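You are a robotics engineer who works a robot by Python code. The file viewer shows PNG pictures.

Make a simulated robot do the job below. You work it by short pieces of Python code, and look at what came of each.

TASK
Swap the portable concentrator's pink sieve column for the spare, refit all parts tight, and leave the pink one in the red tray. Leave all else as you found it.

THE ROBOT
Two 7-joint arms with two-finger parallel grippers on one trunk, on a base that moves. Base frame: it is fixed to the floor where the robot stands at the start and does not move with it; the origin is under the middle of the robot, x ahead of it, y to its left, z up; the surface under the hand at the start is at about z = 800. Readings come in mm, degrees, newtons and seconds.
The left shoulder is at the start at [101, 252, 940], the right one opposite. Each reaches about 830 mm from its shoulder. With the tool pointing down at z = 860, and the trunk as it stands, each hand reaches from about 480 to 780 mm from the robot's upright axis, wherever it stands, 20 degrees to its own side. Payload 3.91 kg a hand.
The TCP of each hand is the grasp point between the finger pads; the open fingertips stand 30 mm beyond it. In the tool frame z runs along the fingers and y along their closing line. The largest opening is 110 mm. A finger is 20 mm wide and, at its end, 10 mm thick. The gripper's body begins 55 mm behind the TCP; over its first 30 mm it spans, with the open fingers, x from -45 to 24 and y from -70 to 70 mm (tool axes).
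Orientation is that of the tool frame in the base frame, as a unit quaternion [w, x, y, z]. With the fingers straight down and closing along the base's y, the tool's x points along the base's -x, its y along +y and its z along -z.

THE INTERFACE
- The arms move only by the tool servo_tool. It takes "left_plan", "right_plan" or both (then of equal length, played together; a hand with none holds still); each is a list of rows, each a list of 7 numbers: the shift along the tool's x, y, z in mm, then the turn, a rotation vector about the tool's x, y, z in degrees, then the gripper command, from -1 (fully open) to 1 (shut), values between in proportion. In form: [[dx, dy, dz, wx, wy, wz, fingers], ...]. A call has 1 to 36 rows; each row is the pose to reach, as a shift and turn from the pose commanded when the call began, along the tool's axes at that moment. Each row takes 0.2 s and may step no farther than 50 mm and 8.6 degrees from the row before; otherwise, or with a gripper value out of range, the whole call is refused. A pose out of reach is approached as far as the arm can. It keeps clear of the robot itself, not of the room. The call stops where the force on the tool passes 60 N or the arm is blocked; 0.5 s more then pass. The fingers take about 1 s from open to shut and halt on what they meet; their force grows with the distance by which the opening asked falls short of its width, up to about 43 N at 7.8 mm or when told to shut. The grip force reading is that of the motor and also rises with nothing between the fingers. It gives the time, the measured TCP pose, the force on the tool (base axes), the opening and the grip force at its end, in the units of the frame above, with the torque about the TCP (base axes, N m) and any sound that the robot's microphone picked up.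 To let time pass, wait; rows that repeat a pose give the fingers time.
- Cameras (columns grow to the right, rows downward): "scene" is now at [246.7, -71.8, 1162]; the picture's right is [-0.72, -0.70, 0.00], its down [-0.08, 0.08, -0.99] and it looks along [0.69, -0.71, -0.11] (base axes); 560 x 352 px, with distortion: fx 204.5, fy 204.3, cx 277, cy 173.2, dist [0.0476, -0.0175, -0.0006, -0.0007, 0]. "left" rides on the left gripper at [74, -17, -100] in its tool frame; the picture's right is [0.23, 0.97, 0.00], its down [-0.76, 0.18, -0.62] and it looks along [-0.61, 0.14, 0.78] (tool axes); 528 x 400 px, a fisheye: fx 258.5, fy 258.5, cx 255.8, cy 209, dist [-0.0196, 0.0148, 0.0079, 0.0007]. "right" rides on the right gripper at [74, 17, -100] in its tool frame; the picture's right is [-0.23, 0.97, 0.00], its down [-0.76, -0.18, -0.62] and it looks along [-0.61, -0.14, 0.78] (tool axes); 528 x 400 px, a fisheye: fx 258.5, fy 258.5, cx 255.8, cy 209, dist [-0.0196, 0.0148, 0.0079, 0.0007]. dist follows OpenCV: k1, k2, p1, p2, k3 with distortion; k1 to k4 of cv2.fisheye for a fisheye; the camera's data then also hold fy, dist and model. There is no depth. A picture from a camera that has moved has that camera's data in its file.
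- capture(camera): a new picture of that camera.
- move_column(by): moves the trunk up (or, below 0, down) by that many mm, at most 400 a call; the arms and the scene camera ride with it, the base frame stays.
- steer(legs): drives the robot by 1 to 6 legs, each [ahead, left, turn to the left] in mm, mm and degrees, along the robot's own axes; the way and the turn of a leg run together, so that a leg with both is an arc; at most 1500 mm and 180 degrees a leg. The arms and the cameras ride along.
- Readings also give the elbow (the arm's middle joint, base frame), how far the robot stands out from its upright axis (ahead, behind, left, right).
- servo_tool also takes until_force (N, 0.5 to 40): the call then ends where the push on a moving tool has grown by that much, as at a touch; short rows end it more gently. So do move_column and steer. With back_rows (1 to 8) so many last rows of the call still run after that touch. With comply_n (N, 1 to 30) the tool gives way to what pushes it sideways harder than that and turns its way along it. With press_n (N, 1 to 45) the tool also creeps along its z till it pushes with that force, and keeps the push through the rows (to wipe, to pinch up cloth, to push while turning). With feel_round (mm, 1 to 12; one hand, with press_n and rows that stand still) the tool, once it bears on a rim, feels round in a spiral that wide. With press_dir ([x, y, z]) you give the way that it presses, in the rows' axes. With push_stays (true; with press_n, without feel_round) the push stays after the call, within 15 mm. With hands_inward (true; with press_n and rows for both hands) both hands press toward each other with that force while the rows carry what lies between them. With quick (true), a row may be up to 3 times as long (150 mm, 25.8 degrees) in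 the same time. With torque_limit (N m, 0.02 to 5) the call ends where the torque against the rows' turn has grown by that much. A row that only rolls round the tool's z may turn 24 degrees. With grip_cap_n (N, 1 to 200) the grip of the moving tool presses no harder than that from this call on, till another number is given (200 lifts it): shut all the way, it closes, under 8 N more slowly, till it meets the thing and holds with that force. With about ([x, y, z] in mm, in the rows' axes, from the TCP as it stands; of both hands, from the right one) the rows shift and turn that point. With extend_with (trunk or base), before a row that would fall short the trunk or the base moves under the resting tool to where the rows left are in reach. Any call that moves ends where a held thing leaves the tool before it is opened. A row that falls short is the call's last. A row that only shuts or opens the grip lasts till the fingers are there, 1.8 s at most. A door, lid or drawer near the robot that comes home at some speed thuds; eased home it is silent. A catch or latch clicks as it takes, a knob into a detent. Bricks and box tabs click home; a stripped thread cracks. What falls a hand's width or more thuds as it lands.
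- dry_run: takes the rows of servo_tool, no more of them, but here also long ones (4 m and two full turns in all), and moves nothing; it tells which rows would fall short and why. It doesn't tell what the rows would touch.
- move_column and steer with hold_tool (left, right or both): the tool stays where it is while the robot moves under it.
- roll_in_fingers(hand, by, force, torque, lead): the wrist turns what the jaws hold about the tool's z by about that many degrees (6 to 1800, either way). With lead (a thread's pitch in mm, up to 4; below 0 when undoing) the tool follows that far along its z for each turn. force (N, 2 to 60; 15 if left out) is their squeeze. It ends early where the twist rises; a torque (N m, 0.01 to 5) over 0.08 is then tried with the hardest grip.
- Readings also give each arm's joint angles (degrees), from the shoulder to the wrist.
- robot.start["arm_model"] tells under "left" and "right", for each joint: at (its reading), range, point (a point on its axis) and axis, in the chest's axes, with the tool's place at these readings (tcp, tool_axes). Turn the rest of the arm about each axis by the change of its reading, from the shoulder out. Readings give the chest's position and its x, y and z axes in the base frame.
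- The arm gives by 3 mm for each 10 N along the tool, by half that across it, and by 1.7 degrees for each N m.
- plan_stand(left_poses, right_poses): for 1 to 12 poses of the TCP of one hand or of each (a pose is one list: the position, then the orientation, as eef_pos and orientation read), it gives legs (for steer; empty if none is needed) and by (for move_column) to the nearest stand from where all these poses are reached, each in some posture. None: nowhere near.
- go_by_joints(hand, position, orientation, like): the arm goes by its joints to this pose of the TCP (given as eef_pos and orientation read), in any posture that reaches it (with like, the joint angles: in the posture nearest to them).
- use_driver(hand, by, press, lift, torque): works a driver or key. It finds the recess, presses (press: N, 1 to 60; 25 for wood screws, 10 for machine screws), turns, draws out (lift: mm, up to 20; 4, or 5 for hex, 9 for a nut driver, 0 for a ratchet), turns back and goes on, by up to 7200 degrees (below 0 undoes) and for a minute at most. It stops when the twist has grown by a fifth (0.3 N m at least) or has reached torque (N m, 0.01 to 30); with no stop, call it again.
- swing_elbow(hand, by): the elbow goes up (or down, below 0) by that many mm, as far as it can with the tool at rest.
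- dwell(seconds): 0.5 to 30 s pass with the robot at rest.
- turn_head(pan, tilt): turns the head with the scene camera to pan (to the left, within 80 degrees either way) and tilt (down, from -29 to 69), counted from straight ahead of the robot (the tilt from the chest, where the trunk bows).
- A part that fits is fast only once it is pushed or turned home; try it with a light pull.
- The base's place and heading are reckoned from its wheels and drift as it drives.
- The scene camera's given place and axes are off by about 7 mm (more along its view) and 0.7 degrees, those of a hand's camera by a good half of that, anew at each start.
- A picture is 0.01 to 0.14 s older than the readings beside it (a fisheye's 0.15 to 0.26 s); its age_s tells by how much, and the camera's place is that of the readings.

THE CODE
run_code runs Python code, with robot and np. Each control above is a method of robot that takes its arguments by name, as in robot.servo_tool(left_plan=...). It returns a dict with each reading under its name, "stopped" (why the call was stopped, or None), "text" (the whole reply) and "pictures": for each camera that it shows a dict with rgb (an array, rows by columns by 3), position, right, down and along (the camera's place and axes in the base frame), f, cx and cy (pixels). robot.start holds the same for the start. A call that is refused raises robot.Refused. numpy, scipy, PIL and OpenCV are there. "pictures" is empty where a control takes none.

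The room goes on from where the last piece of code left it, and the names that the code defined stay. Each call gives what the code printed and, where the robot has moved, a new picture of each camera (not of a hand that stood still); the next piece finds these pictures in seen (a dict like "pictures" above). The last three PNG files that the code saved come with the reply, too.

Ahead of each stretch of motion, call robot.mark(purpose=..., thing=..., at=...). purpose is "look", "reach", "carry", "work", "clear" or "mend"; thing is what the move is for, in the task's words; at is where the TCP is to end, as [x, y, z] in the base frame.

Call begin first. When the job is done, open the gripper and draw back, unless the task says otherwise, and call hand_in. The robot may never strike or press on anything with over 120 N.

Request:
begin()

```text
The code runs in /workdir/runs/start0.
time_s: 0.0
left_eef_pos: [426.3, -65.5, 1105.5]
left_orientation: [0.0, -0.001, 1.0, 0.001]
left_ft_force: [1.3, -0.2, 0.2]
left_torque: [0.0, 0.0, 0.02]
left_gripper_width: 110.1
left_finger_force: 0.0
left_joint angles: [167.4, -4.5, -74.6, 62.9, -58.2, 115.2, -100.0]
left_elbow: [356.1, 195.9, 1152.0]
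right_eef_pos: [339.8, -364.1, 1097.1]
right_orientation: [0.001, 0.001, 1.0, 0.001]
right_ft_force: [-0.2, 0.5, 0.2]
right_torque: [-0.01, 0.03, 0.01]
right_gripper_width: 110.2
right_finger_force: 0.0
right_joint angles: [46.9, 128.2, 31.6, 105.5, 140.9, -110.0, 33.7]
right_elbow: [98.4, -504.9, 1160.5]
trunk travel left (down, up): [-199.0, 315.0]
robot x, y, heading: [-0.2, -2.2, -0.2]
stands out: [473.0, 324.0, 311.0, 585.0]
chest position: [85.4, 0.5, 952.2]
chest axes: [[0.777, 0.0, -0.6295], [0.0, 1.0, 0.0], [0.6295, 0.0, 0.777]]
head pan, tilt: [-45.7, 6.5]
at 0 s; pictures: scene, right, left
```

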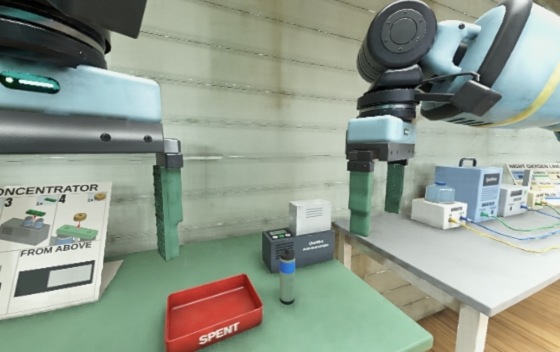

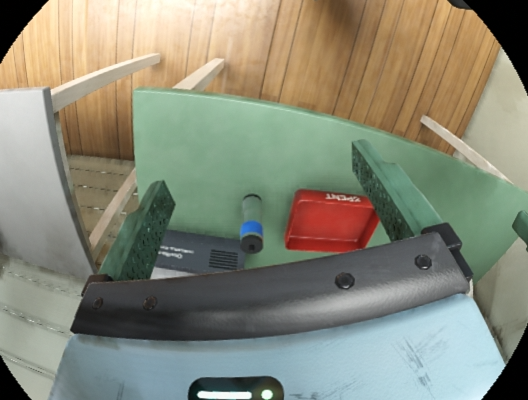

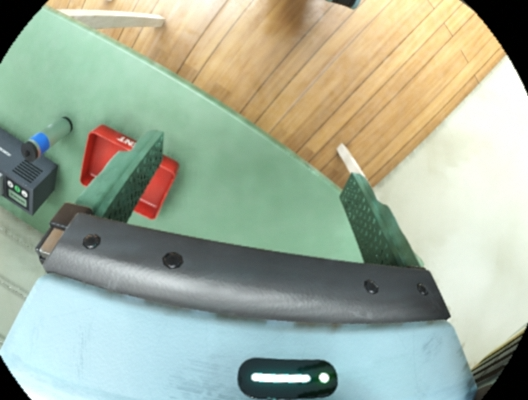

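```python
import numpy as np, cv2, json
from PIL import Image
s = robot.start
print(s.keys())
for k,p in s['pictures'].items():
    print(k, {a:(b if a!='rgb' else b.shape) for a,b in p.items()})
print(json.dumps(s['arm_model'], default=str)[:3000])
def save(p,name,scale=2,crop=None):
    im = p['rgb'] if isinstance(p,dict) else p
    if crop is not None:
        x0,y0,x1,y1=crop; im=im[y0:y1,x0:x1]
    im=cv2.resize(np.ascontiguousarray(im),None,fx=scale,fy=scale,interpolation=cv2.INTER_CUBIC)
    Image.fromarray(im).save(name)
save(s['pictures']['scene'],'a.png',6,(0,170,140,330))
save(s['pictures']['scene'],'b.png',7,(230,180,370,320))
save(s['pictures']['left'],'c.png',6,(0,90,190,240))
```

```text
dict_keys(['stopped', 'text', 'time_s', 'left_eef_pos', 'left_orientation', 'left_ft_force', 'left_torque', 'left_gripper_width', 'left_finger_force', 'left_joint angles', 'left_elbow', 'right_eef_pos', 'right_orientation', 'right_ft_force', 'right_torque', 'right_gripper_width', 'right_finger_force', 'right_joint angles', 'right_elbow', 'trunk travel left (down, up)', 'robot x, y, heading', 'stands out', 'chest position', 'chest axes', 'head pan, tilt', 'pictures', 'arm_model'])
scene {'position': array([ 246.7,  -71.8, 1162. ]), 'right': array([-0.7152, -0.6989,  0.    ]), 'down': array([-0.0787,  0.0805, -0.9936]), 'along': array([ 0.6945, -0.7107, -0.1126]), 'f': 204.5, 'cx': 277.0, 'cy': 173.2, 'fy': 204.3, 'dist': array([ 0.0476, -0.0175, -0.0006, -0.0007,  0.    ]), 'model': 'radial', 'age_s': 0.032, 'rgb': (352, 560, 3)}
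right {'position': array([ 267.3, -347.9, 1196.7]), 'right': array([ 0.2277,  0.9738, -0.0015]), 'down': array([ 0.7613, -0.1771,  0.6237]), 'along': array([ 0.607 , -0.1432, -0.7817]), 'f': 258.5, 'cx': 255.8, 'cy': 209.0, 'fy': 258.5, 'dist': array([-0.0196,  0.0148,  0.0079,  0.0007]), 'model': 'fisheye', 'age_s': 0.166, 'rgb': (400, 528, 3)}
left {'position': array([ 352.4,  -83.3, 1206. ]), 'right': array([-2.281e-01,  9.736e-01,  9.000e-04]), 'down': array([0.7617, 0.1779, 0.623 ]), 'along': array([ 0.6065,  0.1428, -0.7822]), 'f': 258.5, 'cx': 255.8, 'cy': 209.0, 'fy': 258.5, 'dist': array([-0.0196,  0.0148,  0.0079,  0.0007]), 'model': 'fisheye', 'age_s': 0.23, 'rgb': (400, 528, 3)}
{"left": {"at": [167.4, -4.54, -74.64, 62.89, -58.16, 115.16, -100.0], "range": [[-66.0, 170.0], [-23.0, 147.0], [-147.0, 147.0], [2.0, 144.0], [-164.0, 164.0], [-115.0, 115.0], [-172.0, 172.0]], "point": [[20.0, 182.0, 0.0], [20.0, 252.0, 0.0], [41.7, 244.1, 97.1], [84.1, 196.8, 323.3], [79.3, 120.2, 391.6], [48.8, -66.0, 481.1], [83.5, -66.0, 438.4]], "axis": [[0.0, -1.0, 0.0], [-0.9759, 0.0, 0.2181], [-0.2174, 0.0791, -0.9729], [0.9365, -0.2641, -0.2307], [0.1459, 0.8917, -0.4285], [0.765, 0.173, 0.6204], [-0.6298, -0.0005, 0.7768]], "slides": [false, false, false, false, false, false, false], "tcp": [168.5, -66.0, 333.5], "tool_axes": [[-0.7768, 0.0007, -0.6298], [0.0003, 1.0, 0.0008], [0.6298, 0.0005, -0.7768]]}, "right": {"at": [46.9, 128.15, 31.6, 105.52, 140.95, -109.98, 33.73], "range": [[-66.0, 170.0], [-23.0, 147.0], [-147.0, 147.0], [2.0, 144.0], [-164.0, 164.0], [-115.0, 115.0], [-172.0, 172.0]], "point": [[20.0, -182.0, 0.0], [20.0, -252.0, 0.0], [-25.0, -330.5, 42.1], [-121.7, -504.0, 167.6], [-94.0, -472.8, 261.5], [-12.2, -363.7, 419.8], [22.5, -363.7, 377.0]], "axis":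 [[0.0, -1.0, 0.0], [-0.6833, 0.0, -0.7302], [-0.4511, -0.7864, 0.4221], [-0.8471, 0.5261, 0.075], [0.3915, 0.5223, 0.7576], [0.4314, -0.8314, 0.3503], [0.6301, -0.0002, -0.7765]], "slides": [false, false, false, false, false, false, false], "tcp": [107.5, -363.7, 272.2], "tool_axes": [[-0.7765, -0.0005, -0.6301], [-0.0003, 1.0, -0.0005], [0.6301, -0.0002, -0.7765]]}}
at 0 s; pictures: a.png, b.png, c.png
```

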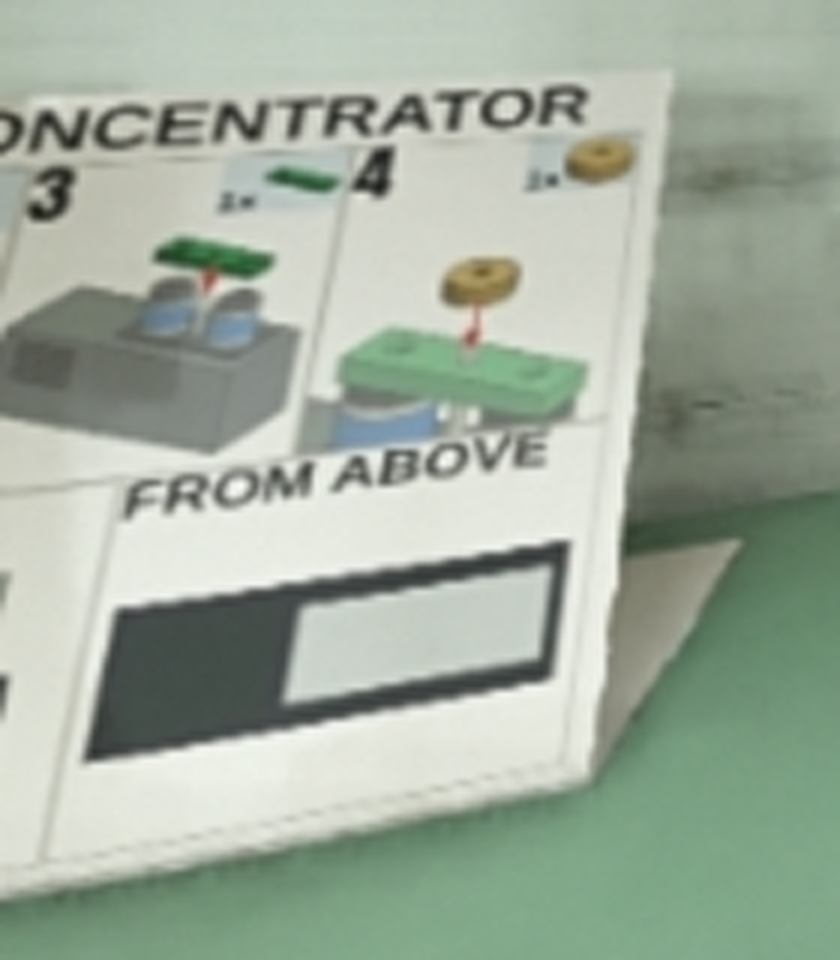

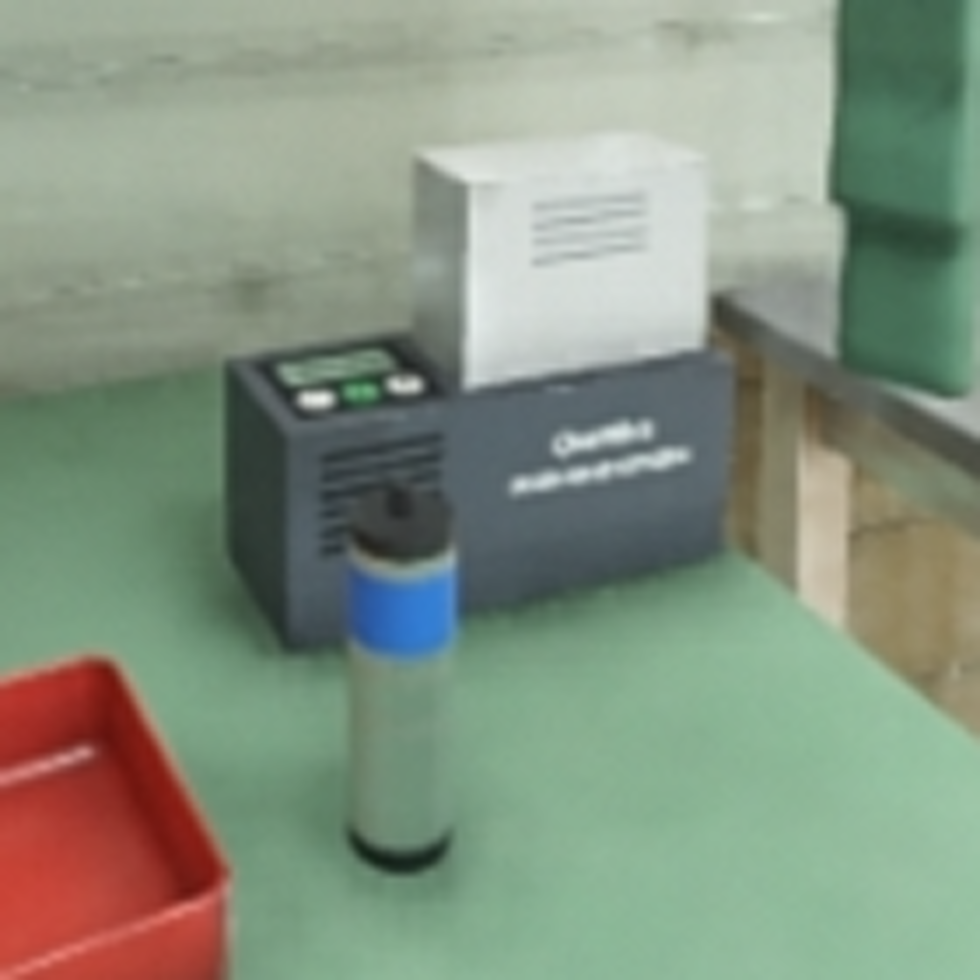

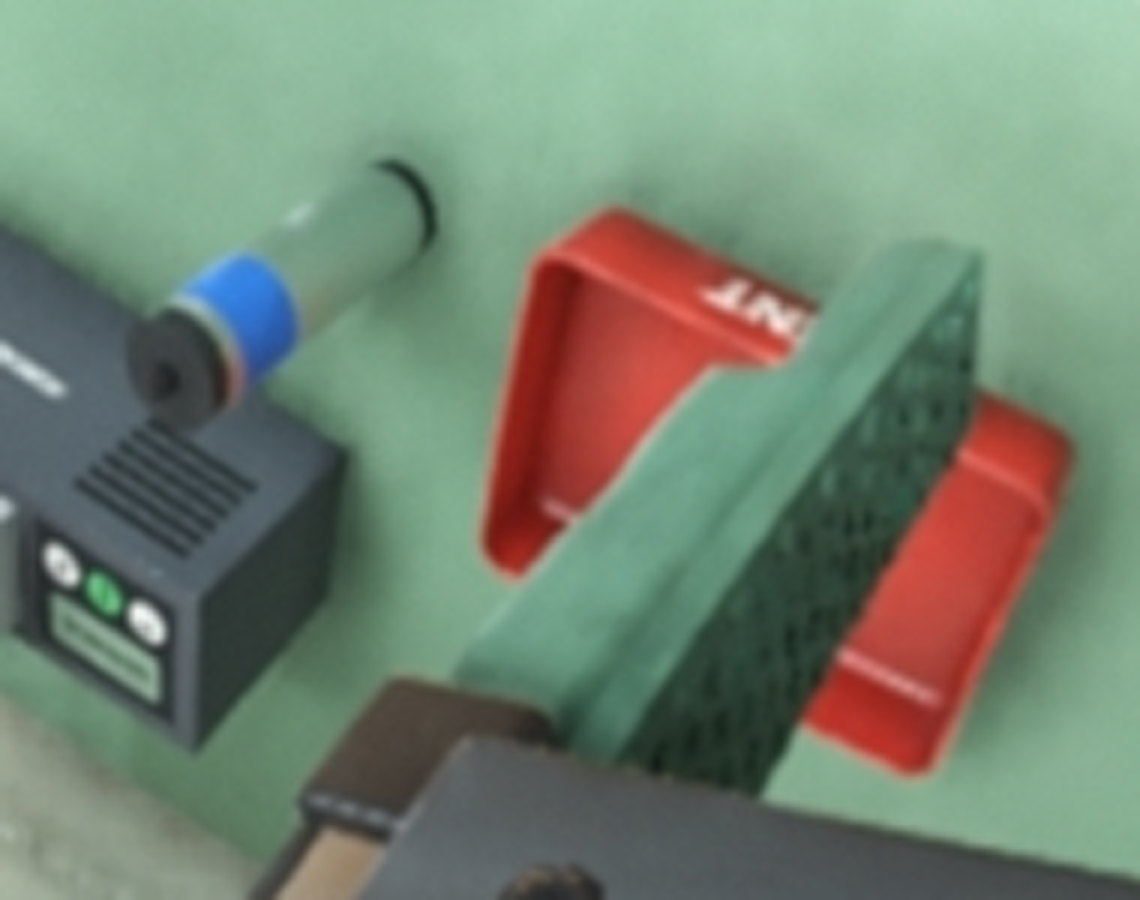

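```python
from scipy.spatial.transform import Rotation as Rot
def cam_R(p): return np.stack([p['right'],p['down'],p['along']],1)
def Kof(p): return np.array([[p['f'],0,p['cx']],[0,p['fy'],p['cy']],[0,0,1.]])
def ray(p,u,v):
    pt=np.array([[[u,v]]],float)
    if p['model']=='fisheye':
        x=(u-p['cx'])/p['f']; y=(v-p['cy'])/p['fy']; rd=np.hypot(x,y); th=rd; k=p['dist']
        for _ in range(20):
            f=th*(1+k[0]*th**2+k[1]*th**4+k[2]*th**6+k[3]*th**8)-rd
            df=1+3*k[0]*th**2+5*k[1]*th**4+7*k[2]*th**6+9*k[3]*th**8
            th-=f/df
        d=np.array([np.sin(th)*x/max(rd,1e-9),np.sin(th)*y/max(rd,1e-9),np.cos(th)])
    else:
        q=cv2.undistortPointsIter(pt,Kof(p),np.array(p['dist']),None,None,(3,100,1e-9))[0,0]
        d=np.array([q[0],q[1],1.])
    d=cam_R(p)@d
    return np.array(p['position'],float), d/np.linalg.norm(d)
def onz(p,u,v,z):
    o,d=ray(p,u,v); return o+d*(z-o[2])/d[2]
def proj(p,P):
    P=np.atleast_2d(np.array(P,float)); c=(P-p['position'])@cam_R(p)
    if p['model']=='fisheye':
        r=np.hypot(c[:,0],c[:,1]); th=np.arctan2(r,c[:,2]); k=p['dist']
        td=th*(1+k[0]*th**2+k[1]*th**4+k[2]*th**6+k[3]*th**8)
        return np.stack([p['cx']+p['f']*td*c[:,0]/np.maximum(r,1e-9),p['cy']+p['fy']*td*c[:,1]/np.maximum(r,1e-9)],1)
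    return cv2.projectPoints(c.reshape(-1,1,3),np.zeros(3),np.zeros(3),Kof(p),np.array(p['dist']))[0][:,0]
def tri(*obs):
    A=np.zeros((3,3));b=np.zeros(3); rs=[]
    for p,u,v in obs:
        o,d=ray(p,u,v); M=np.eye(3)-np.outer(d,d); A+=M;b+=M@o; rs.append((o,M))
    X=np.linalg.solve(A,b)
    return X.round(1),[round(float(np.linalg.norm(M@(X-o))),1) for o,M in rs]
np.set_printoptions(suppress=True,precision=2)
S0,R0,L0=[s['pictures'][k] for k in ('scene','right','left')]
print('spare top',tri((S0,230+401/7,180+497/7),(R0,252,246),(L0,163/6,90+382/6)))
print('body corner top',tri((S0,230+290/7,180+433/7),(L0,198/6,90+598/6)))
print('body corner bottom',tri((S0,230+286/7,180+648/7),(L0,346/6,90+455/6)))
print('body corner top back',tri((S0,230+226/7,180+360/7),(L0,193/6,90+752/6)))
print(onz(S0,98,301,800), onz(S0,0,320,800))
robot.mark(purpose='look',thing='instruction placard',at=s['right_eef_pos'])
r=robot.turn_head(pan=-12,tilt=15)
print(r['text'])
```

```text
spare top (array([ 550. , -419.1,  921.9]), [3.4, 1.5, 4.2])
body corner top (array([ 625.9, -435.9,  915.8]), [2.3, 2.3])
body corner bottom (array([ 625.7, -434.1,  830.9]), [1.7, 1.7])
body corner top back (array([ 694.5, -464.9,  917. ]), [1.7, 1.7])
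[ 880.44 -106.84  800.  ] [952.67  49.96 800.  ]
time_s: 1.4
left_eef_pos: [426.3, -65.5, 1105.5]
left_orientation: [0.0, -0.001, 1.0, 0.001]
left_ft_force: [0.4, -0.3, 0.2]
left_torque: [-0.05, 0.04, 0.0]
left_gripper_width: 110.1
left_finger_force: 0.0
left_joint angles: [167.4, -4.5, -74.6, 62.9, -58.2, 115.2, -100.0]
left_elbow: [356.1, 195.9, 1152.0]
right_eef_pos: [339.8, -364.1, 1097.1]
right_orientation: [0.001, 0.001, 1.0, 0.001]
right_ft_force: [0.3, -0.9, 1.3]
right_torque: [0.01, -0.01, -0.02]
right_gripper_width: 110.2
right_finger_force: 0.0
right_joint angles: [46.9, 128.2, 31.6, 105.5, 140.9, -110.0, 33.7]
right_elbow: [98.4, -504.9, 1160.5]
trunk travel left (down, up): [-199.0, 315.0]
robot x, y, heading: [-0.2, -2.2, -0.2]
stands out: [473.0, 324.0, 311.0, 585.0]
chest position: [85.4, 0.5, 952.2]
chest axes: [[0.777, 0.0, -0.6295], [0.0, 1.0, 0.0], [0.6295, 0.0, 0.777]]
head pan, tilt: [-12.1, 15.0]
at 1 s; pictures: scene
```

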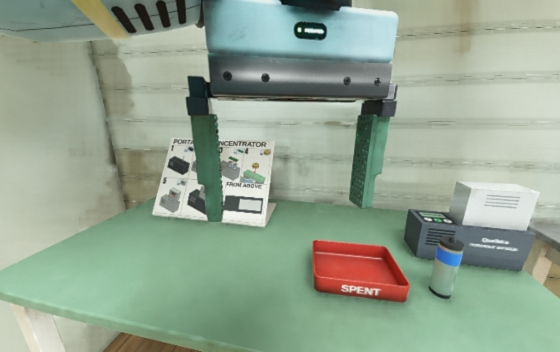

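```python
S1=seen['scene']
def avgcap(cam,n=6):
    ps=[robot.capture(camera=cam)['pictures'][cam] for _ in range(n)]
    p=dict(ps[-1]); p['rgb']=np.mean([q['rgb'].astype(float) for q in ps],0).round().astype(np.uint8); return p
S1=avgcap('scene')
save(S1,'a.png',8,(145,130,285,235))
save(S1,'b.png',7,(395,170,555,310))
print({a:b for a,b in S1.items() if a!='rgb'})
R0=avgcap('right');L0=avgcap('left')
save(R0,'c.png',4,(120,160,400,300))
```

```text
{'position': array([ 275.6,  -21.2, 1147.1]), 'right': array([-0.21, -0.98,  0.  ]), 'down': array([-0.25,  0.05, -0.97]), 'along': array([ 0.94, -0.2 , -0.26]), 'f': 204.5, 'cx': 277.0, 'cy': 173.2, 'fy': 204.3, 'dist': array([ 0.05, -0.02, -0.  , -0.  ,  0.  ]), 'model': 'radial', 'age_s': 0.027}
at 1 s; pictures: a.png, b.png, c.png
```

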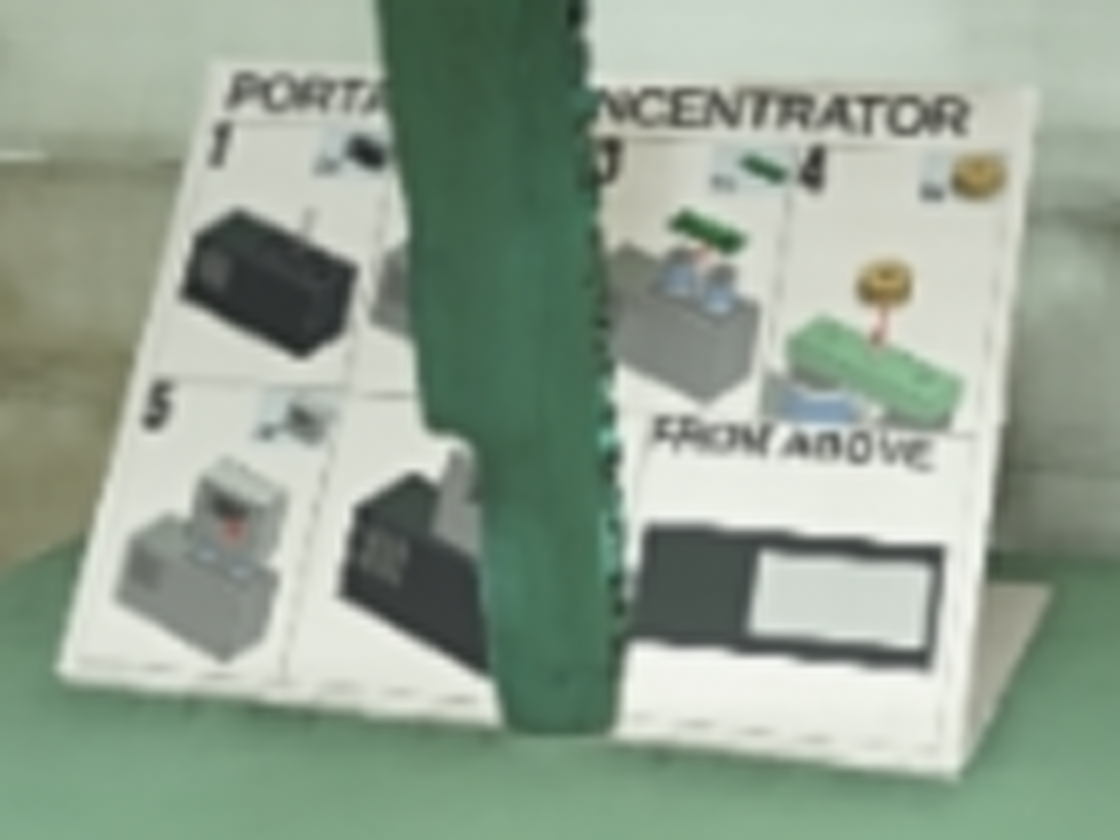

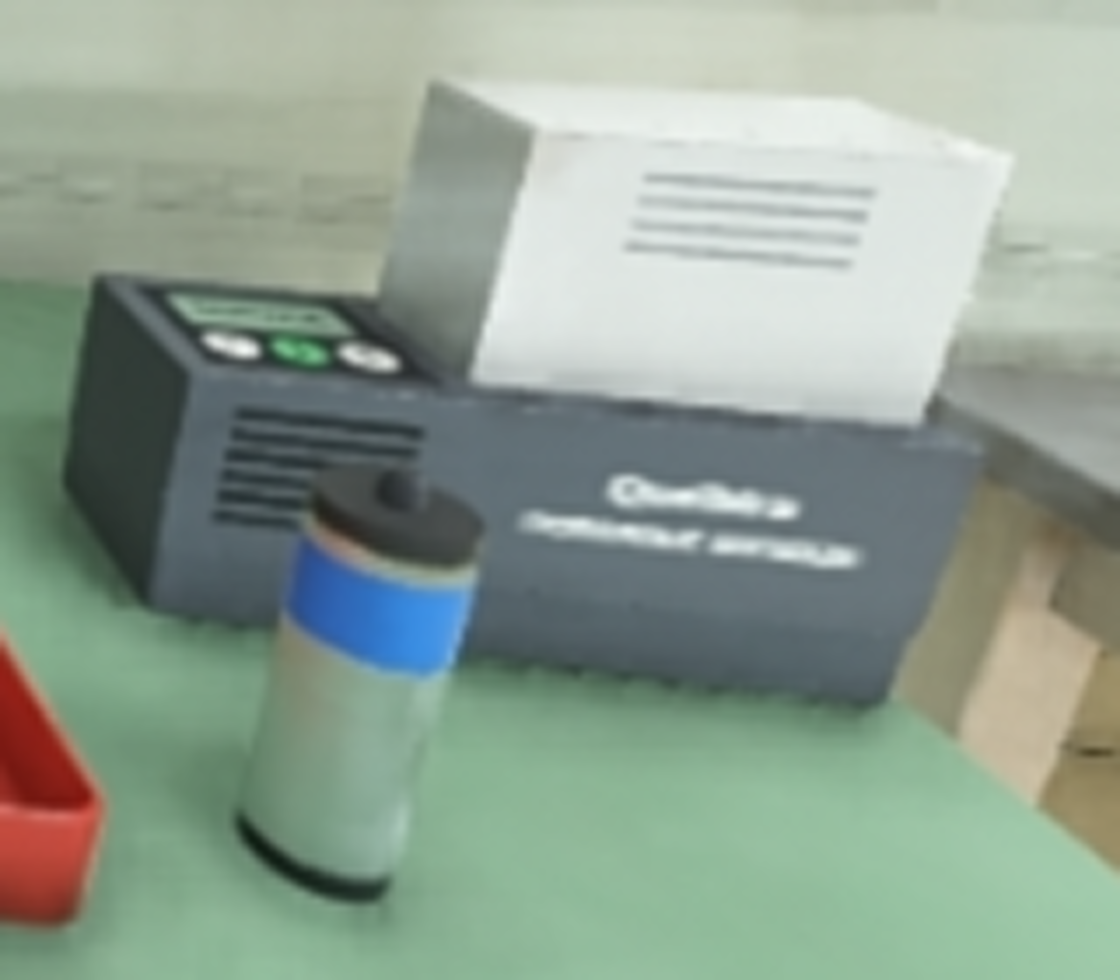

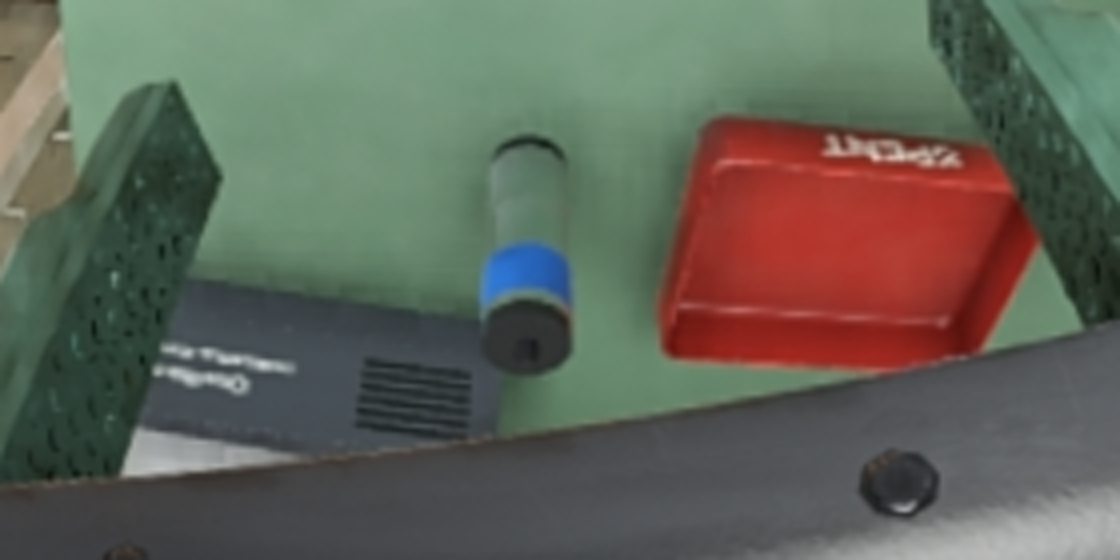

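```python
a=lambda x,y:(S0,230+(x+.5)/7-.5,180+(y+.5)/7-.5)
b=lambda x,y:(S1,395+(x+.5)/7-.5,170+(y+.5)/7-.5)
l=lambda x,y:(L0,(x+.5)/6-.5,90+(y+.5)/6-.5)
rr=lambda x,y:(R0,120+(x+.5)/4-.5,160+(y+.5)/4-.5)
print('spare nipple top',tri(a(401,492),b(405,472),l(161,383),rr(527,353)))
print('body FL top',tri(a(290,433),b(192,371),l(198,598)))
print('body FL bot',tri(a(286,648),b(146,608),l(346,455)))
print('body BL top',tri(a(226,360),b(97,277),l(193,752)))
print('body FR top',tri(a(730,352),b(985,442)))
print('cover FL top',tri(a(470,183),b(535,128)))
print('cover BL top',tri(a(416,153),b(433,80)))
print('cover FR top',tri(a(708,156),b(1012,158)))
print('cover BR top',tri(a(642,132),b(855,100)))
print('cover FL bot',tri(a(466,391),b(473,381)))
print('tray corner FR top',tri(l(545,262),rr(715,160),b(98,805),a(226,880)))
for z in (820,830):
    print(z,[onz(*q,z) for q in (a(286,648),b(146,608),l(346,455),a(725,548),b(884,703))])
for z in (915,):
    print(z,[onz(*q,z) for q in (a(290,433),b(192,371),l(198,598),a(730,352),b(985,442),a(466,391),b(473,381),a(704,348),b(921,422))])
for z in (985,990):
    print(z,[onz(*q,z) for q in (a(470,183),b(535,128),a(416,153),b(433,80),a(708,156),b(1012,158),a(642,132),b(855,100))])
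print('table', [onz(R0,u,v,825) for u,v in ((135,90),(250,99),(350,122),(450,160),(135,190))], [onz(L0,u,v,825) for u,v in ((50,10),(200,90),(330,180))])
print('table S', onz(S0,434,339,825),onz(S0,335,260,825),onz(S1,0,292,825),onz(S1,240,350,825),onz(S1,300,202,825),onz(S1,152,199,825))
print('other table',onz(R0,50,90,825),onz(S0,490,309,825))
print('legs',onz(R0,220,62,0),onz(R0,424,118,0),onz(R0,157,58,0),onz(L0,341,146,0))
```

```text
spare nipple top (array([ 549.5, -418.7,  925.9]), [3.5, 2.2, 6.4, 2.6])
body FL top (array([ 623.9, -432.8,  917.9]), [2.7, 1.6, 1.2])
body FL bot (array([ 627.2, -435.4,  828.5]), [3.0, 2.5, 0.6])
body BL top (array([ 693.5, -463.3,  917.5]), [2.6, 2.0, 0.7])
body FR top (array([ 548.2, -633. ,  914.1]), [2.0, 2.0])
cover FL top (array([ 622.1, -541.1,  994.7]), [1.5, 1.5])
cover BL top (array([ 666.1, -556.6,  996.8]), [1.8, 1.8])
cover FR top (array([ 566.1, -641.1,  997.6]), [2.2, 2.2])
cover BR top (array([ 620.8, -673.3,  995.1]), [1.0, 1.0])
cover FL bot (array([ 609.9, -524.1,  912.2]), [0.7, 0.7])
tray corner FR top (array([ 544.1, -334.6,  838.3]), [4.2, 2.5, 1.8, 3.7])
820 [array([ 640.92, -448.93,  820.  ]), array([ 633.7 , -442.35,  820.  ]), array([ 632.66, -442.95,  820.  ]), array([ 553.92, -641.96,  820.  ]), array([ 547.92, -630.5 ,  820.  ])]
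830 [array([ 629.39, -437.91,  830.  ]), array([ 622.75, -429.48,  830.  ]), array([ 625.4 , -433.63,  830.  ]), array([ 544.93, -625.29,  830.  ]), array([ 539.59, -611.87,  830.  ])]
915 [array([ 631.01, -441.85,  915.  ]), array([ 627.52, -435.25,  915.  ]), array([ 625.43, -434.44,  915.  ]), array([ 550.27, -635.19,  915.  ]), array([ 544.2, -626. ,  915. ]), array([ 606.94, -520.08,  915.  ]), array([ 604.71, -516.81,  915.  ]), array([ 560.76, -631.14,  915.  ]), array([ 556.84, -622.52,  915.  ])]
985 [array([ 647.82, -572.42,  985.  ]), array([ 640.14, -569.03,  985.  ]), array([ 701.4 , -596.57,  985.  ]), array([ 691.52, -592.35,  985.  ]), array([ 595.9 , -692.74,  985.  ]), array([ 585.33, -684.18,  985.  ]), array([ 646.03, -713.26,  985.  ]), array([ 640.91, -712.25,  985.  ])]
990 [array([ 636.49, -558.28,  990.  ]), array([ 628.9 , -552.13,  990.  ]), array([ 688.55, -581.74,  990.  ]), array([ 678.69, -574.74,  990.  ]), array([ 586.04, -675.2 ,  990.  ]), array([ 575.78, -663.73,  990.  ]), array([ 634.75, -695.14,  990.  ]), array([ 629.64, -690.93,  990.  ])]
table [array([ 289.56, -541.79,  825.  ]), array([ 356.3 , -377.82,  825.  ]), array([ 420.41, -233.61,  825.  ]), array([522.48, -17.13, 825.  ]), array([ 459.91, -626.76,  825.  ])] [array([ 328.78, -424.11,  825.  ]), array([ 447.61, -145.35,  825.  ]), array([553.2 , 100.16, 825.  ])]
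table S [ 283.8  -511.26  825.  ] [ 539.11 -626.32  825.  ] [705.25 425.46 825.  ] [505.92 -16.48 825.  ] [ 999.18 -269.79  825.  ] [1159.82  313.01  825.  ]
other table [ 219.48 -702.14  825.  ] [ 210.86 -681.87  825.  ]
legs [ 345.8  -531.69    0.  ] [786.33 470.25   0.  ] [ 231.18 -806.68    0.  ] [773.04 476.58   0.  ]
at 1 s; pictures: none, as the robot has not moved
```

```python
save(L0,'a.png',3,(100,0,528,120)); save(R0,'b.png',3,(200,0,528,120))
for z in (0,100,200,300):
    print(z,onz(L0,345,6,z),onz(L0,355,8,z),onz(R0,462,8,z),onz(L0,256,0,z))
def quat(R): 
    q=Rot.from_matrix(R).as_quat(); return [q[3],q[0],q[1],q[2]]
def Rq(q): return Rot.from_quat([q[1],q[2],q[3],q[0]]).as_matrix()
def Rdown(yaw_y):  # tool down, closing line (tool y) along heading yaw_y
    a=np.radians(yaw_y); y=np.array([np.cos(a),np.sin(a),0]); z=np.array([0,0,-1.]); return np.stack([np.cross(y,z),y,z],1)
for yy in (-22.5,157.5):
    q=quat(Rdown(yy))
    P=[[606,-582,1100]+q,[606,-582,960]+q,[549,-419,910]+q,[620,-290,900]+q,[450,-500,858]+q]
    print('R',yy,robot.plan_stand(right_poses=P))
    print('L',yy,robot.plan_stand(left_poses=P[:4]))
```

```text
0 [ 92.94 257.9    0.  ] [ 83.42 304.51   0.  ] [182.79 723.99   0.  ] [ 187.38 -119.99    0.  ]
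100 [114.46 229.6  100.  ] [105.73 272.36 100.  ] [189.85 634.43 100.  ] [ 201.06 -116.95  100.  ]
200 [135.97 201.31 200.  ] [128.03 240.2  200.  ] [196.91 544.86 200.  ] [ 214.75 -113.91  200.  ]
300 [157.48 173.02 300.  ] [150.33 208.04 300.  ] [203.97 455.3  300.  ] [ 228.43 -110.86  300.  ]
R -22.5 {'stopped': None, 'text': 'legs: [[150.0, -75.0, 0.0]]\nby: 100.0', 'legs': [[150.0, -75.0, 0.0]], 'by': 100.0, 'pictures': {}}
L -22.5 {'stopped': None, 'text': 'legs: [[75.0, -300.0, 0.0], [0.0, 0.0, -60.0]]\nby: 100.0', 'legs': [[75.0, -300.0, 0.0], [0.0, 0.0, -60.0]], 'by': 100.0, 'pictures': {}}
R 157.5 {'stopped': None, 'text': 'legs: [[150.0, -75.0, 0.0]]\nby: 100.0', 'legs': [[150.0, -75.0, 0.0]], 'by': 100.0, 'pictures': {}}
L 157.5 {'stopped': None, 'text': 'legs: [[75.0, -300.0, 0.0], [0.0, 0.0, -60.0]]\nby: 100.0', 'legs': [[75.0, -300.0, 0.0], [0.0, 0.0, -60.0]], 'by': 100.0, 'pictures': {}}
at 1 s; pictures: scene, a.png, b.png
```

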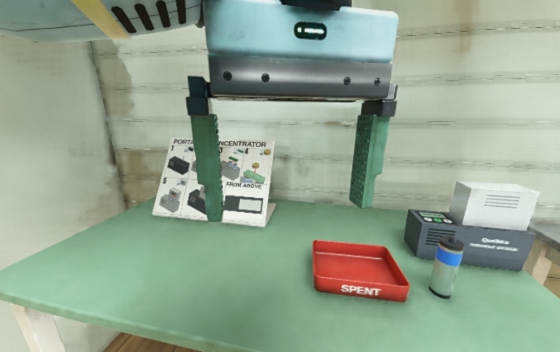

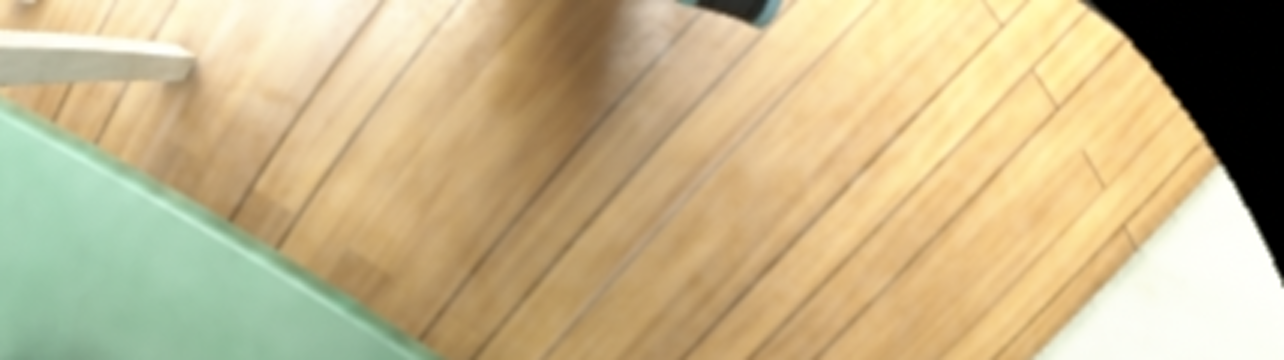

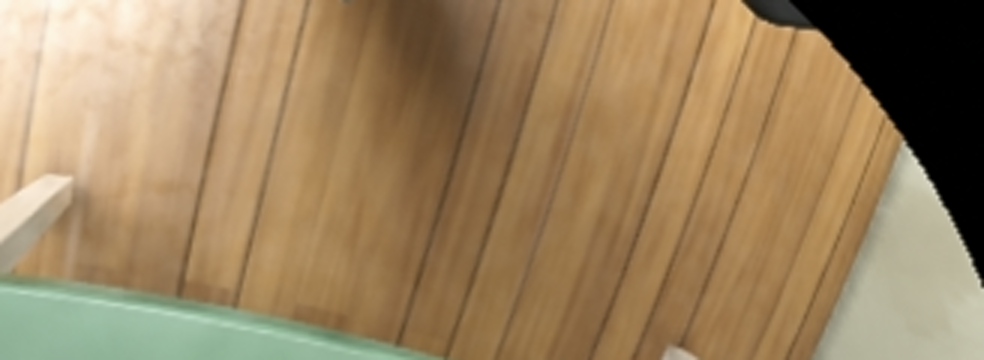

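```python
robot.mark(purpose='reach',thing='concentrator cover',at=[606,-582,990])
r=robot.move_column(by=170,hold_tool='both')
print(r['text'])
```

```text
time_s: 4.5
left_eef_pos: [426.8, -66.5, 1103.6]
left_orientation: [-0.001, -0.001, 1.0, 0.001]
left_ft_force: [-0.3, 0.5, 0.4]
left_torque: [0.02, 0.01, 0.04]
left_gripper_width: 110.1
left_finger_force: 0.0
left_joint angles: [144.1, 2.0, -86.1, 84.5, -65.7, 96.7, -95.3]
left_elbow: [371.7, 236.4, 1246.7]
right_eef_pos: [341.3, -363.6, 1094.7]
right_orientation: [0.001, 0.001, 1.0, 0.001]
right_ft_force: [-0.1, 0.1, 0.1]
right_torque: [-0.02, 0.02, 0.02]
right_gripper_width: 110.2
right_finger_force: 0.0
right_joint angles: [32.3, 117.5, 18.9, 126.1, 124.8, -89.9, 40.1]
right_elbow: [90.4, -544.7, 1267.7]
trunk travel left (down, up): [-369.0, 145.0]
robot x, y, heading: [-0.2, -2.2, -0.2]
stands out: [476.0, 301.0, 312.0, 623.0]
chest position: [51.6, -0.9, 1113.9]
chest axes: [[0.8711, 0.0, -0.4911], [0.0, 1.0, 0.0], [0.4911, 0.0, 0.8711]]
head pan, tilt: [-12.1, 15.0]
at 4 s; pictures: scene
```

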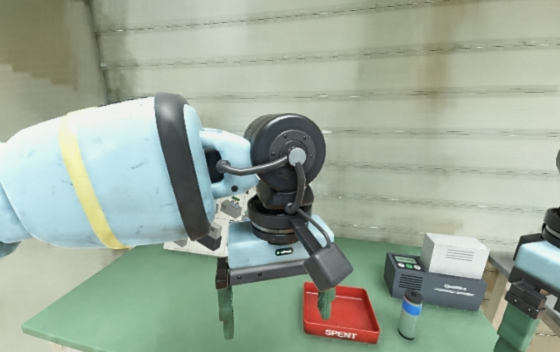

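```python
from scipy.optimize import least_squares
AM=s['arm_model']
def fk_chest(h,q):
    m=AM[h]; R=np.eye(3); t=np.zeros(3); pts=[]
    for i in range(7):
        p=np.array(m['point'][i]); ax=np.array(m['axis'][i]); ax/=np.linalg.norm(ax)
        pts.append(R@p+t)
        Ri=Rot.from_rotvec(ax*np.radians(q[i]-m['at'][i])).as_matrix()
        t=R@(p-Ri@p)+t; R=R@Ri
    return R@np.array(m['tcp'])+t, R@np.array(m['tool_axes']).T, np.array(pts)
def fk(h,q,cp,cR):
    p,R,pts=fk_chest(h,q); return cp+cR@p,cR@R,pts@cR.T+cp
def chest(r): return np.array(r['chest position']),np.array(r['chest axes']).T
cp,cR=chest(r)
for h in('left','right'):
    p,R,pts=fk(h,r[h+'_joint angles'],cp,cR); print(h,p,r[h+'_eef_pos'],np.round(quat(R),3),pts[3])
def ik(h,P,R,cp,cR,q0,w=0.02):
    rg=np.array(AM[h]['range']); mid=rg.mean(1); half=(rg[:,1]-rg[:,0])/2
    def f(q):
        p,Rr,_=fk(h,q,cp,cR)
        return np.r_[p-P,np.degrees(Rot.from_matrix(Rr@R.T).as_rotvec())*3,w*0.2*(q-q0),w*20*((q-mid)/half)**3]
    o=least_squares(f,np.clip(q0,rg[:,0]+.1,rg[:,1]-.1),bounds=(rg[:,0],rg[:,1]))
    return o.x,np.linalg.norm(o.fun[:6])
# robot-frame test: cover 785 along n, -299 along t
for (n0,t0) in ((200,-240),(220,-240),(200,-100)):
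    print('stand',n0,t0)
    for h,yy,pts in (('left',180,[(785,-299,985),(785,-299,1090)]),('left',0,[(785,-299,985),(785,-299,1090)]),
                     ('right',0,[(785,-299,960),(785,-299,1060),(669,-171,910),(670,-60,920),(600,-300,858)]),
                     ('right',180,[(785,-299,960),(785,-299,1060),(669,-171,910),(670,-60,920),(600,-300,858)])):
        for (n,t,z) in pts:
            q,e=ik(h,np.array([n-n0,t-t0,z]),Rdown(yy),cp,cR,np.array(r[h+'_joint angles']))
            print(h,yy,(n,t,z),q.round(),round(e,1))
S2=avgcap('scene'); save(S2,'a.png',7,(370,220,510,350))
```

```text
left [ 426.01  -67.05 1103.21] [426.8, -66.5, 1103.6] [-0.  0.  1.  0.] [ 371.34  232.79 1245.31]
right [ 340.14 -364.57 1094.28] [341.3, -363.6, 1094.7] [-0.  0.  1.  0.] [  89.21 -543.62 1267.63]
stand 200 -240
left 180 (785, -299, 985) [131.  -7. -98.  50. -75.  90. -34.] 0.0
left 180 (785, -299, 1090) [140. -12. -96.  36. -70. 100. -41.] 0.0
left 0 (785, -299, 985) [ 134.    3. -100.   81.  -90.   77. -172.] 85.0
left 0 (785, -299, 1090) [ 134.    3.  -82.   76.  -90.   93. -172.] 96.6
right 0 (785, -299, 960) [-56. 147.  90.  96.  92. -75. 153.] 71.5
right 0 (785, -299, 1060) [-45. 147.  90.  94. 102. -78. 152.] 78.1
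right 0 (669, -171, 910) [-65. 147.  90. 116.  84. -61. 172.] 124.3
right 0 (670, -60, 920) [-66. 147.  89. 117.  82. -46. 172.] 206.3
right 0 (600, -300, 858) [-66. 147.  86. 119.  85. -78. 172.] 33.8
right 180 (785, -299, 960) [-56. 147.  90.  96.  92. -75. -27.] 71.6
right 180 (785, -299, 1060) [-45. 147.  90.  94. 102. -78. -28.] 78.1
right 180 (669, -171, 910) [-65. 147.  90. 116.  83. -61.  -6.] 124.3
right 180 (670, -60, 920) [-66. 147.  89. 118.  79. -46.  -3.] 206.0
right 180 (600, -300, 858) [-66. 147.  85. 122.  81. -79.  -0.] 29.3
stand 220 -240
left 180 (785, -299, 985) [132.  -4. -98.  58. -75.  89. -29.] 0.0
left 180 (785, -299, 1090) [142.  -8. -96.  47. -68.  98. -34.] 0.0
left 0 (785, -299, 985) [ 133.    4.  -97.   83.  -90.   81. -172.] 76.9
left 0 (785, -299, 1090) [ 133.    3.  -79.   78.  -90.   98. -172.] 87.6
right 0 (785, -299, 960) [-56. 147.  90.  99.  93. -76. 156.] 64.5
right 0 (785, -299, 1060) [-44. 147.  90.  96. 103. -80. 154.] 70.9
right 0 (669, -171, 910) [-65. 147.  90. 117.  85. -62. 172.] 121.8
right 0 (670, -60, 920) [-66. 147.  89. 118.  83. -47. 172.] 204.0
right 0 (600, -300, 858) [-66. 147.  85. 121.  86. -79. 172.] 37.2
right 180 (785, -299, 960) [-56. 147.  90.  99.  93. -76. -24.] 64.5
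right 180 (785, -299, 1060) [-44. 147.  90.  96. 103. -80. -26.] 71.0
right 180 (669, -171, 910) [-65. 147.  90. 118.  83. -62.  -4.] 121.5
right 180 (670, -60, 920) [-66. 147.  89. 120.  79. -47.  -1.] 203.5
right 180 (600, -300, 858) [-66. 147.  85. 125.  81. -79.   3.] 28.2
stand 200 -100
left 180 (785, -299, 985) [127. -23. -90.  35. -84.  84. -32.] 41.0
left 180 (785, -299, 1090) [139. -23. -90.  32. -75.  88. -34.] 51.4
left 0 (785, -299, 985) [ 133.  -16. -100.   61.  -90.   73. -172.] 97.0
left 0 (785, -299, 1090) [ 137.  -15.  -87.   58.  -90.   82. -172.] 109.2
right 0 (785, -299, 960) [-49. 147.  80.  83. 100. -87. 138.] 0.0
right 0 (785, -299, 1060) [-45. 147.  90.  80. 102. -99. 138.] 7.3
right 0 (669, -171, 910) [-61. 147.  90. 111.  88. -82. 168.] 30.3
right 0 (670, -60, 920) [-62. 147.  90. 115.  86. -65. 172.] 104.1
right 0 (600, -300, 858) [-35. 139.  48. 127.  92. -60. 168.] 0.0
right 180 (785, -299, 960) [-49. 147.  80.  83. 100. -88. -42.] 0.0
right 180 (785, -299, 1060) [-45. 147.  90.  80. 102. -99. -42.] 7.3
right 180 (669, -171, 910) [-61. 147.  90. 111.  88. -82. -12.] 30.3
right 180 (670, -60, 920) [-62. 147.  90. 115.  86. -65.  -7.] 104.2
right 180 (600, -300, 858) [-35. 139.  49. 127.  92. -60. -12.] 0.0
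at 4 s; pictures: a.png
```

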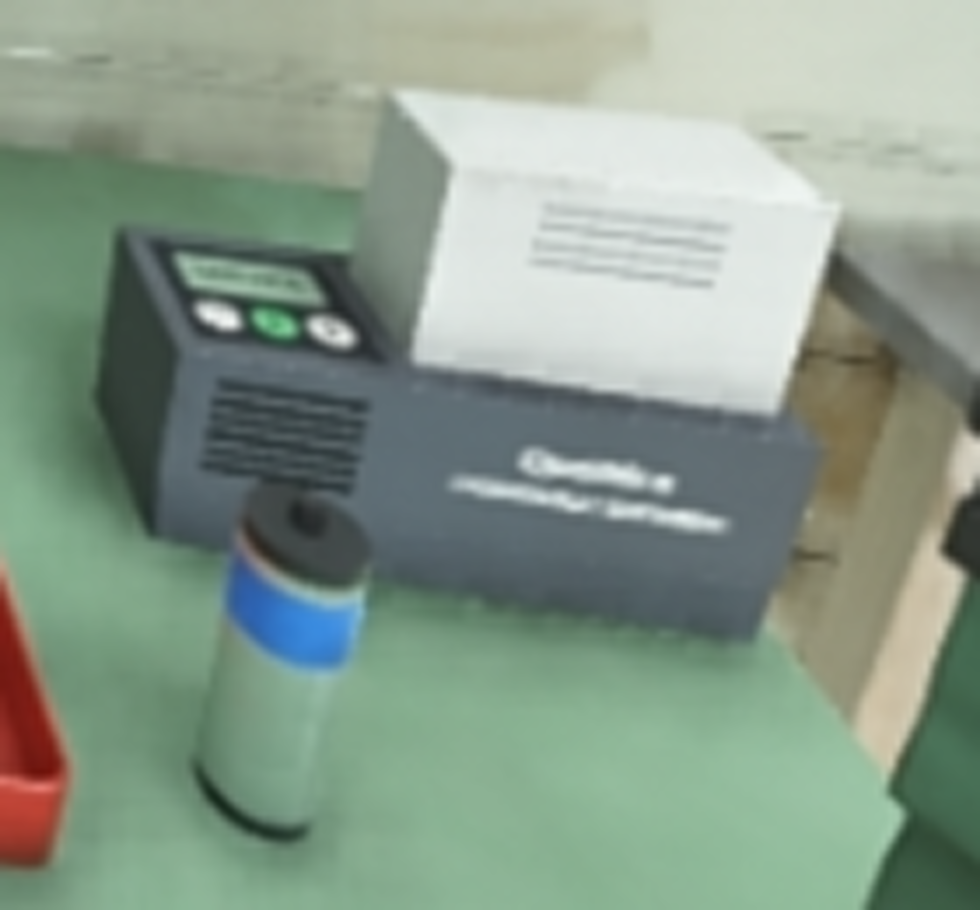

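```python
c=lambda x,y:(S2,370+(x+.5)/7-.5,220+(y+.5)/7-.5)
print('spare nipple top',tri(a(401,492),b(405,472),c(310,505)))
FL=tri(a(290,433),b(192,371),c(180,351));FR=tri(a(730,352),b(985,442),c(823,433));BL=tri(a(226,360),b(97,277),c(121,231))
print(FL,FR,BL,np.degrees(np.arctan2(*(FL[0]-FR[0])[[1,0]]))-90)
print('body FL bot',tri(a(286,648),b(146,608),c(152,535)),tri(a(725,548),b(884,703),c(752,640)))
C=[tri(a(470,183),b(535,128),c(455,166)),tri(a(416,153),b(433,80),c(391,91)),tri(a(708,156),b(1012,158),c(838,209)),tri(a(642,132),b(855,100),c(735,124))]
print(C,np.mean([x[0] for x in C],0))
for (x,y,z) in [(585,101,985),(585,101,1090),(469,229,910),(483,375,920),(400,60,858),(400,140,858),(640,370,900),(400,60,1000)]:
    q,e=ik('left',np.array([x,y,z]),Rdown(180),cp,cR,np.array(r['left_joint angles'])); print((x,y,z),q.round(),round(e,1))
robot.mark(purpose='look',thing='floor beside the robot',at=r['left_eef_pos'])
r=robot.turn_head(pan=-80,tilt=45)
```

```text
spare nipple top (array([ 549.5, -416.5,  929.5]), [1.2, 1.1, 0.6])
(array([ 644.9, -455.1,  904.9]), [1.1, 1.1, 0.4]) (array([ 560.7, -658.3,  904. ]), [2.1, 2.6, 0.6]) (array([ 716.1, -485.3,  905.4]), [2.1, 2.0, 0.6]) -22.50765401041177
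body FL bot (array([ 648.5, -458.2,  810. ]), [2.6, 2.6, 0.7]) (array([ 557.3, -649. ,  812.7]), [2.8, 2.8, 0.5])
[(array([ 620.9, -539.6,  995.1]), [1.6, 1.5, 0.2]), (array([ 671.1, -563.5,  994.8]), [2.0, 1.7, 0.7]), (array([ 570.8, -650.3,  995.3]), [2.2, 2.4, 0.2]), (array([ 624. , -678.7,  993.8]), [0.9, 1.2, 0.4])] [ 621.7  -608.02  994.75]
(585, 101, 985) [133.  20. -99.  76. -76.  89. -35.] 0.0
(585, 101, 1090) [143.  17. -98.  68. -69.  97. -39.] 0.0
(469, 229, 910) [125.  50. -98. 114. -88.  86. -27.] 0.0
(483, 375, 920) [124.  67. -94. 106. -88.  89. -51.] 0.0
(400, 60, 858) [ 120.   25. -101.  117.  -94.   80.    3.] 0.0
(400, 140, 858) [ 119.   39. -100.  124.  -96.   82.   -5.] 0.0
(640, 370, 900) [122.  40. -99.  60. -85.  85. -70.] 0.0
(400, 60, 1000) [138.  25. -95. 116. -73.  86.  -1.] 0.0
at 6 s; pictures: scene
```

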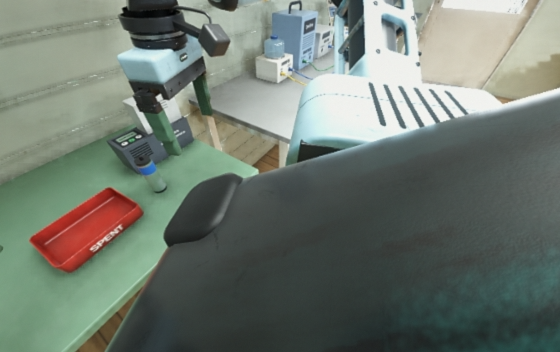

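```python
th=np.radians(-22.5); nv=np.array([np.cos(th),np.sin(th),0]); tv=np.array([-np.sin(th),np.cos(th),0]); Z=np.array([0,0,1.])
x0,y0,h0=r['robot x, y, heading']
D=(200*nv-420*tv)[:2]-np.array([x0,y0]); dth=th-np.radians(h0)
ang=-(np.radians(h0)+dth/2)
leg=np.array([[np.cos(ang),-np.sin(ang)],[np.sin(ang),np.cos(ang)]])@D/np.sinc(dth/2/np.pi)
print(leg)
robot.mark(purpose='reach',thing='concentrator cover',at=[622,-608,990])
r=robot.steer(legs=[[float(leg[0]),float(leg[1]),float(np.degrees(dth))]])
print(r['stopped'],r['robot x, y, heading'])
r=robot.turn_head(pan=15,tilt=42)
print(r['text'])
```

```text
[ 115.5 -451.4]
None [25.2, -453.7, -23.0]
time_s: 12.9
left_eef_pos: [392.6, -680.0, 1105.3]
left_orientation: [-0.001, 0.198, 0.98, 0.0]
left_ft_force: [0.8, 0.0, -0.6]
left_torque: [0.02, 0.01, -0.02]
left_gripper_width: 110.1
left_finger_force: 0.0
left_joint angles: [144.2, 2.0, -86.0, 84.5, -65.6, 96.8, -95.2]
left_elbow: [458.7, -384.3, 1249.2]
right_eef_pos: [198.5, -922.1, 1096.1]
right_orientation: [0.0, 0.197, 0.98, 0.0]
right_ft_force: [-0.6, -0.3, 0.2]
right_torque: [-0.02, 0.02, -0.01]
right_gripper_width: 110.2
right_finger_force: 0.0
right_joint angles: [32.5, 117.6, 18.9, 126.1, 124.9, -90.0, 40.0]
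right_elbow: [-104.1, -991.3, 1270.0]
trunk travel left (down, up): [-369.0, 145.0]
robot x, y, heading: [25.1, -454.0, -23.0]
stands out: [475.0, 301.0, 312.0, 623.0]
chest position: [72.7, -474.8, 1114.5]
chest axes: [[0.8033, -0.337, -0.4911], [0.3869, 0.9221, 0.0], [0.4528, -0.19, 0.8711]]
head pan, tilt: [15.0, 41.9]
at 13 s; pictures: scene, right, left
```

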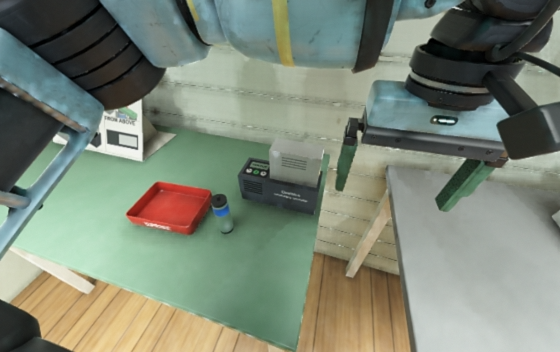

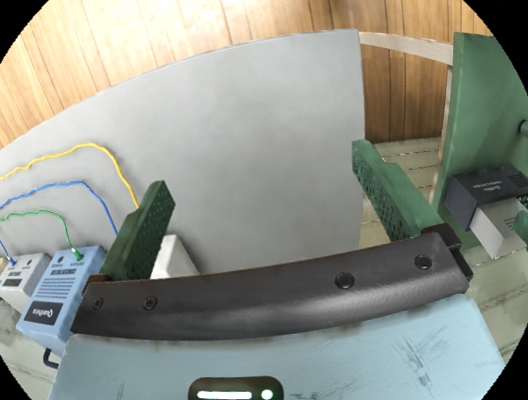

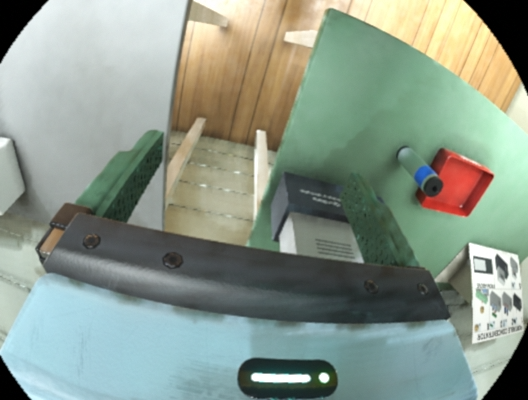

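```python
S3=avgcap('scene');L3=avgcap('left');R3=avgcap('right')
save(S3,'a.png',8,(200,125,340,245))
save(L3,'b.png',5,(260,130,528,350))
save(R3,'c.png',8,(428,110,528,270))
```

```text
at 13 s; pictures: a.png, b.png, c.png
```

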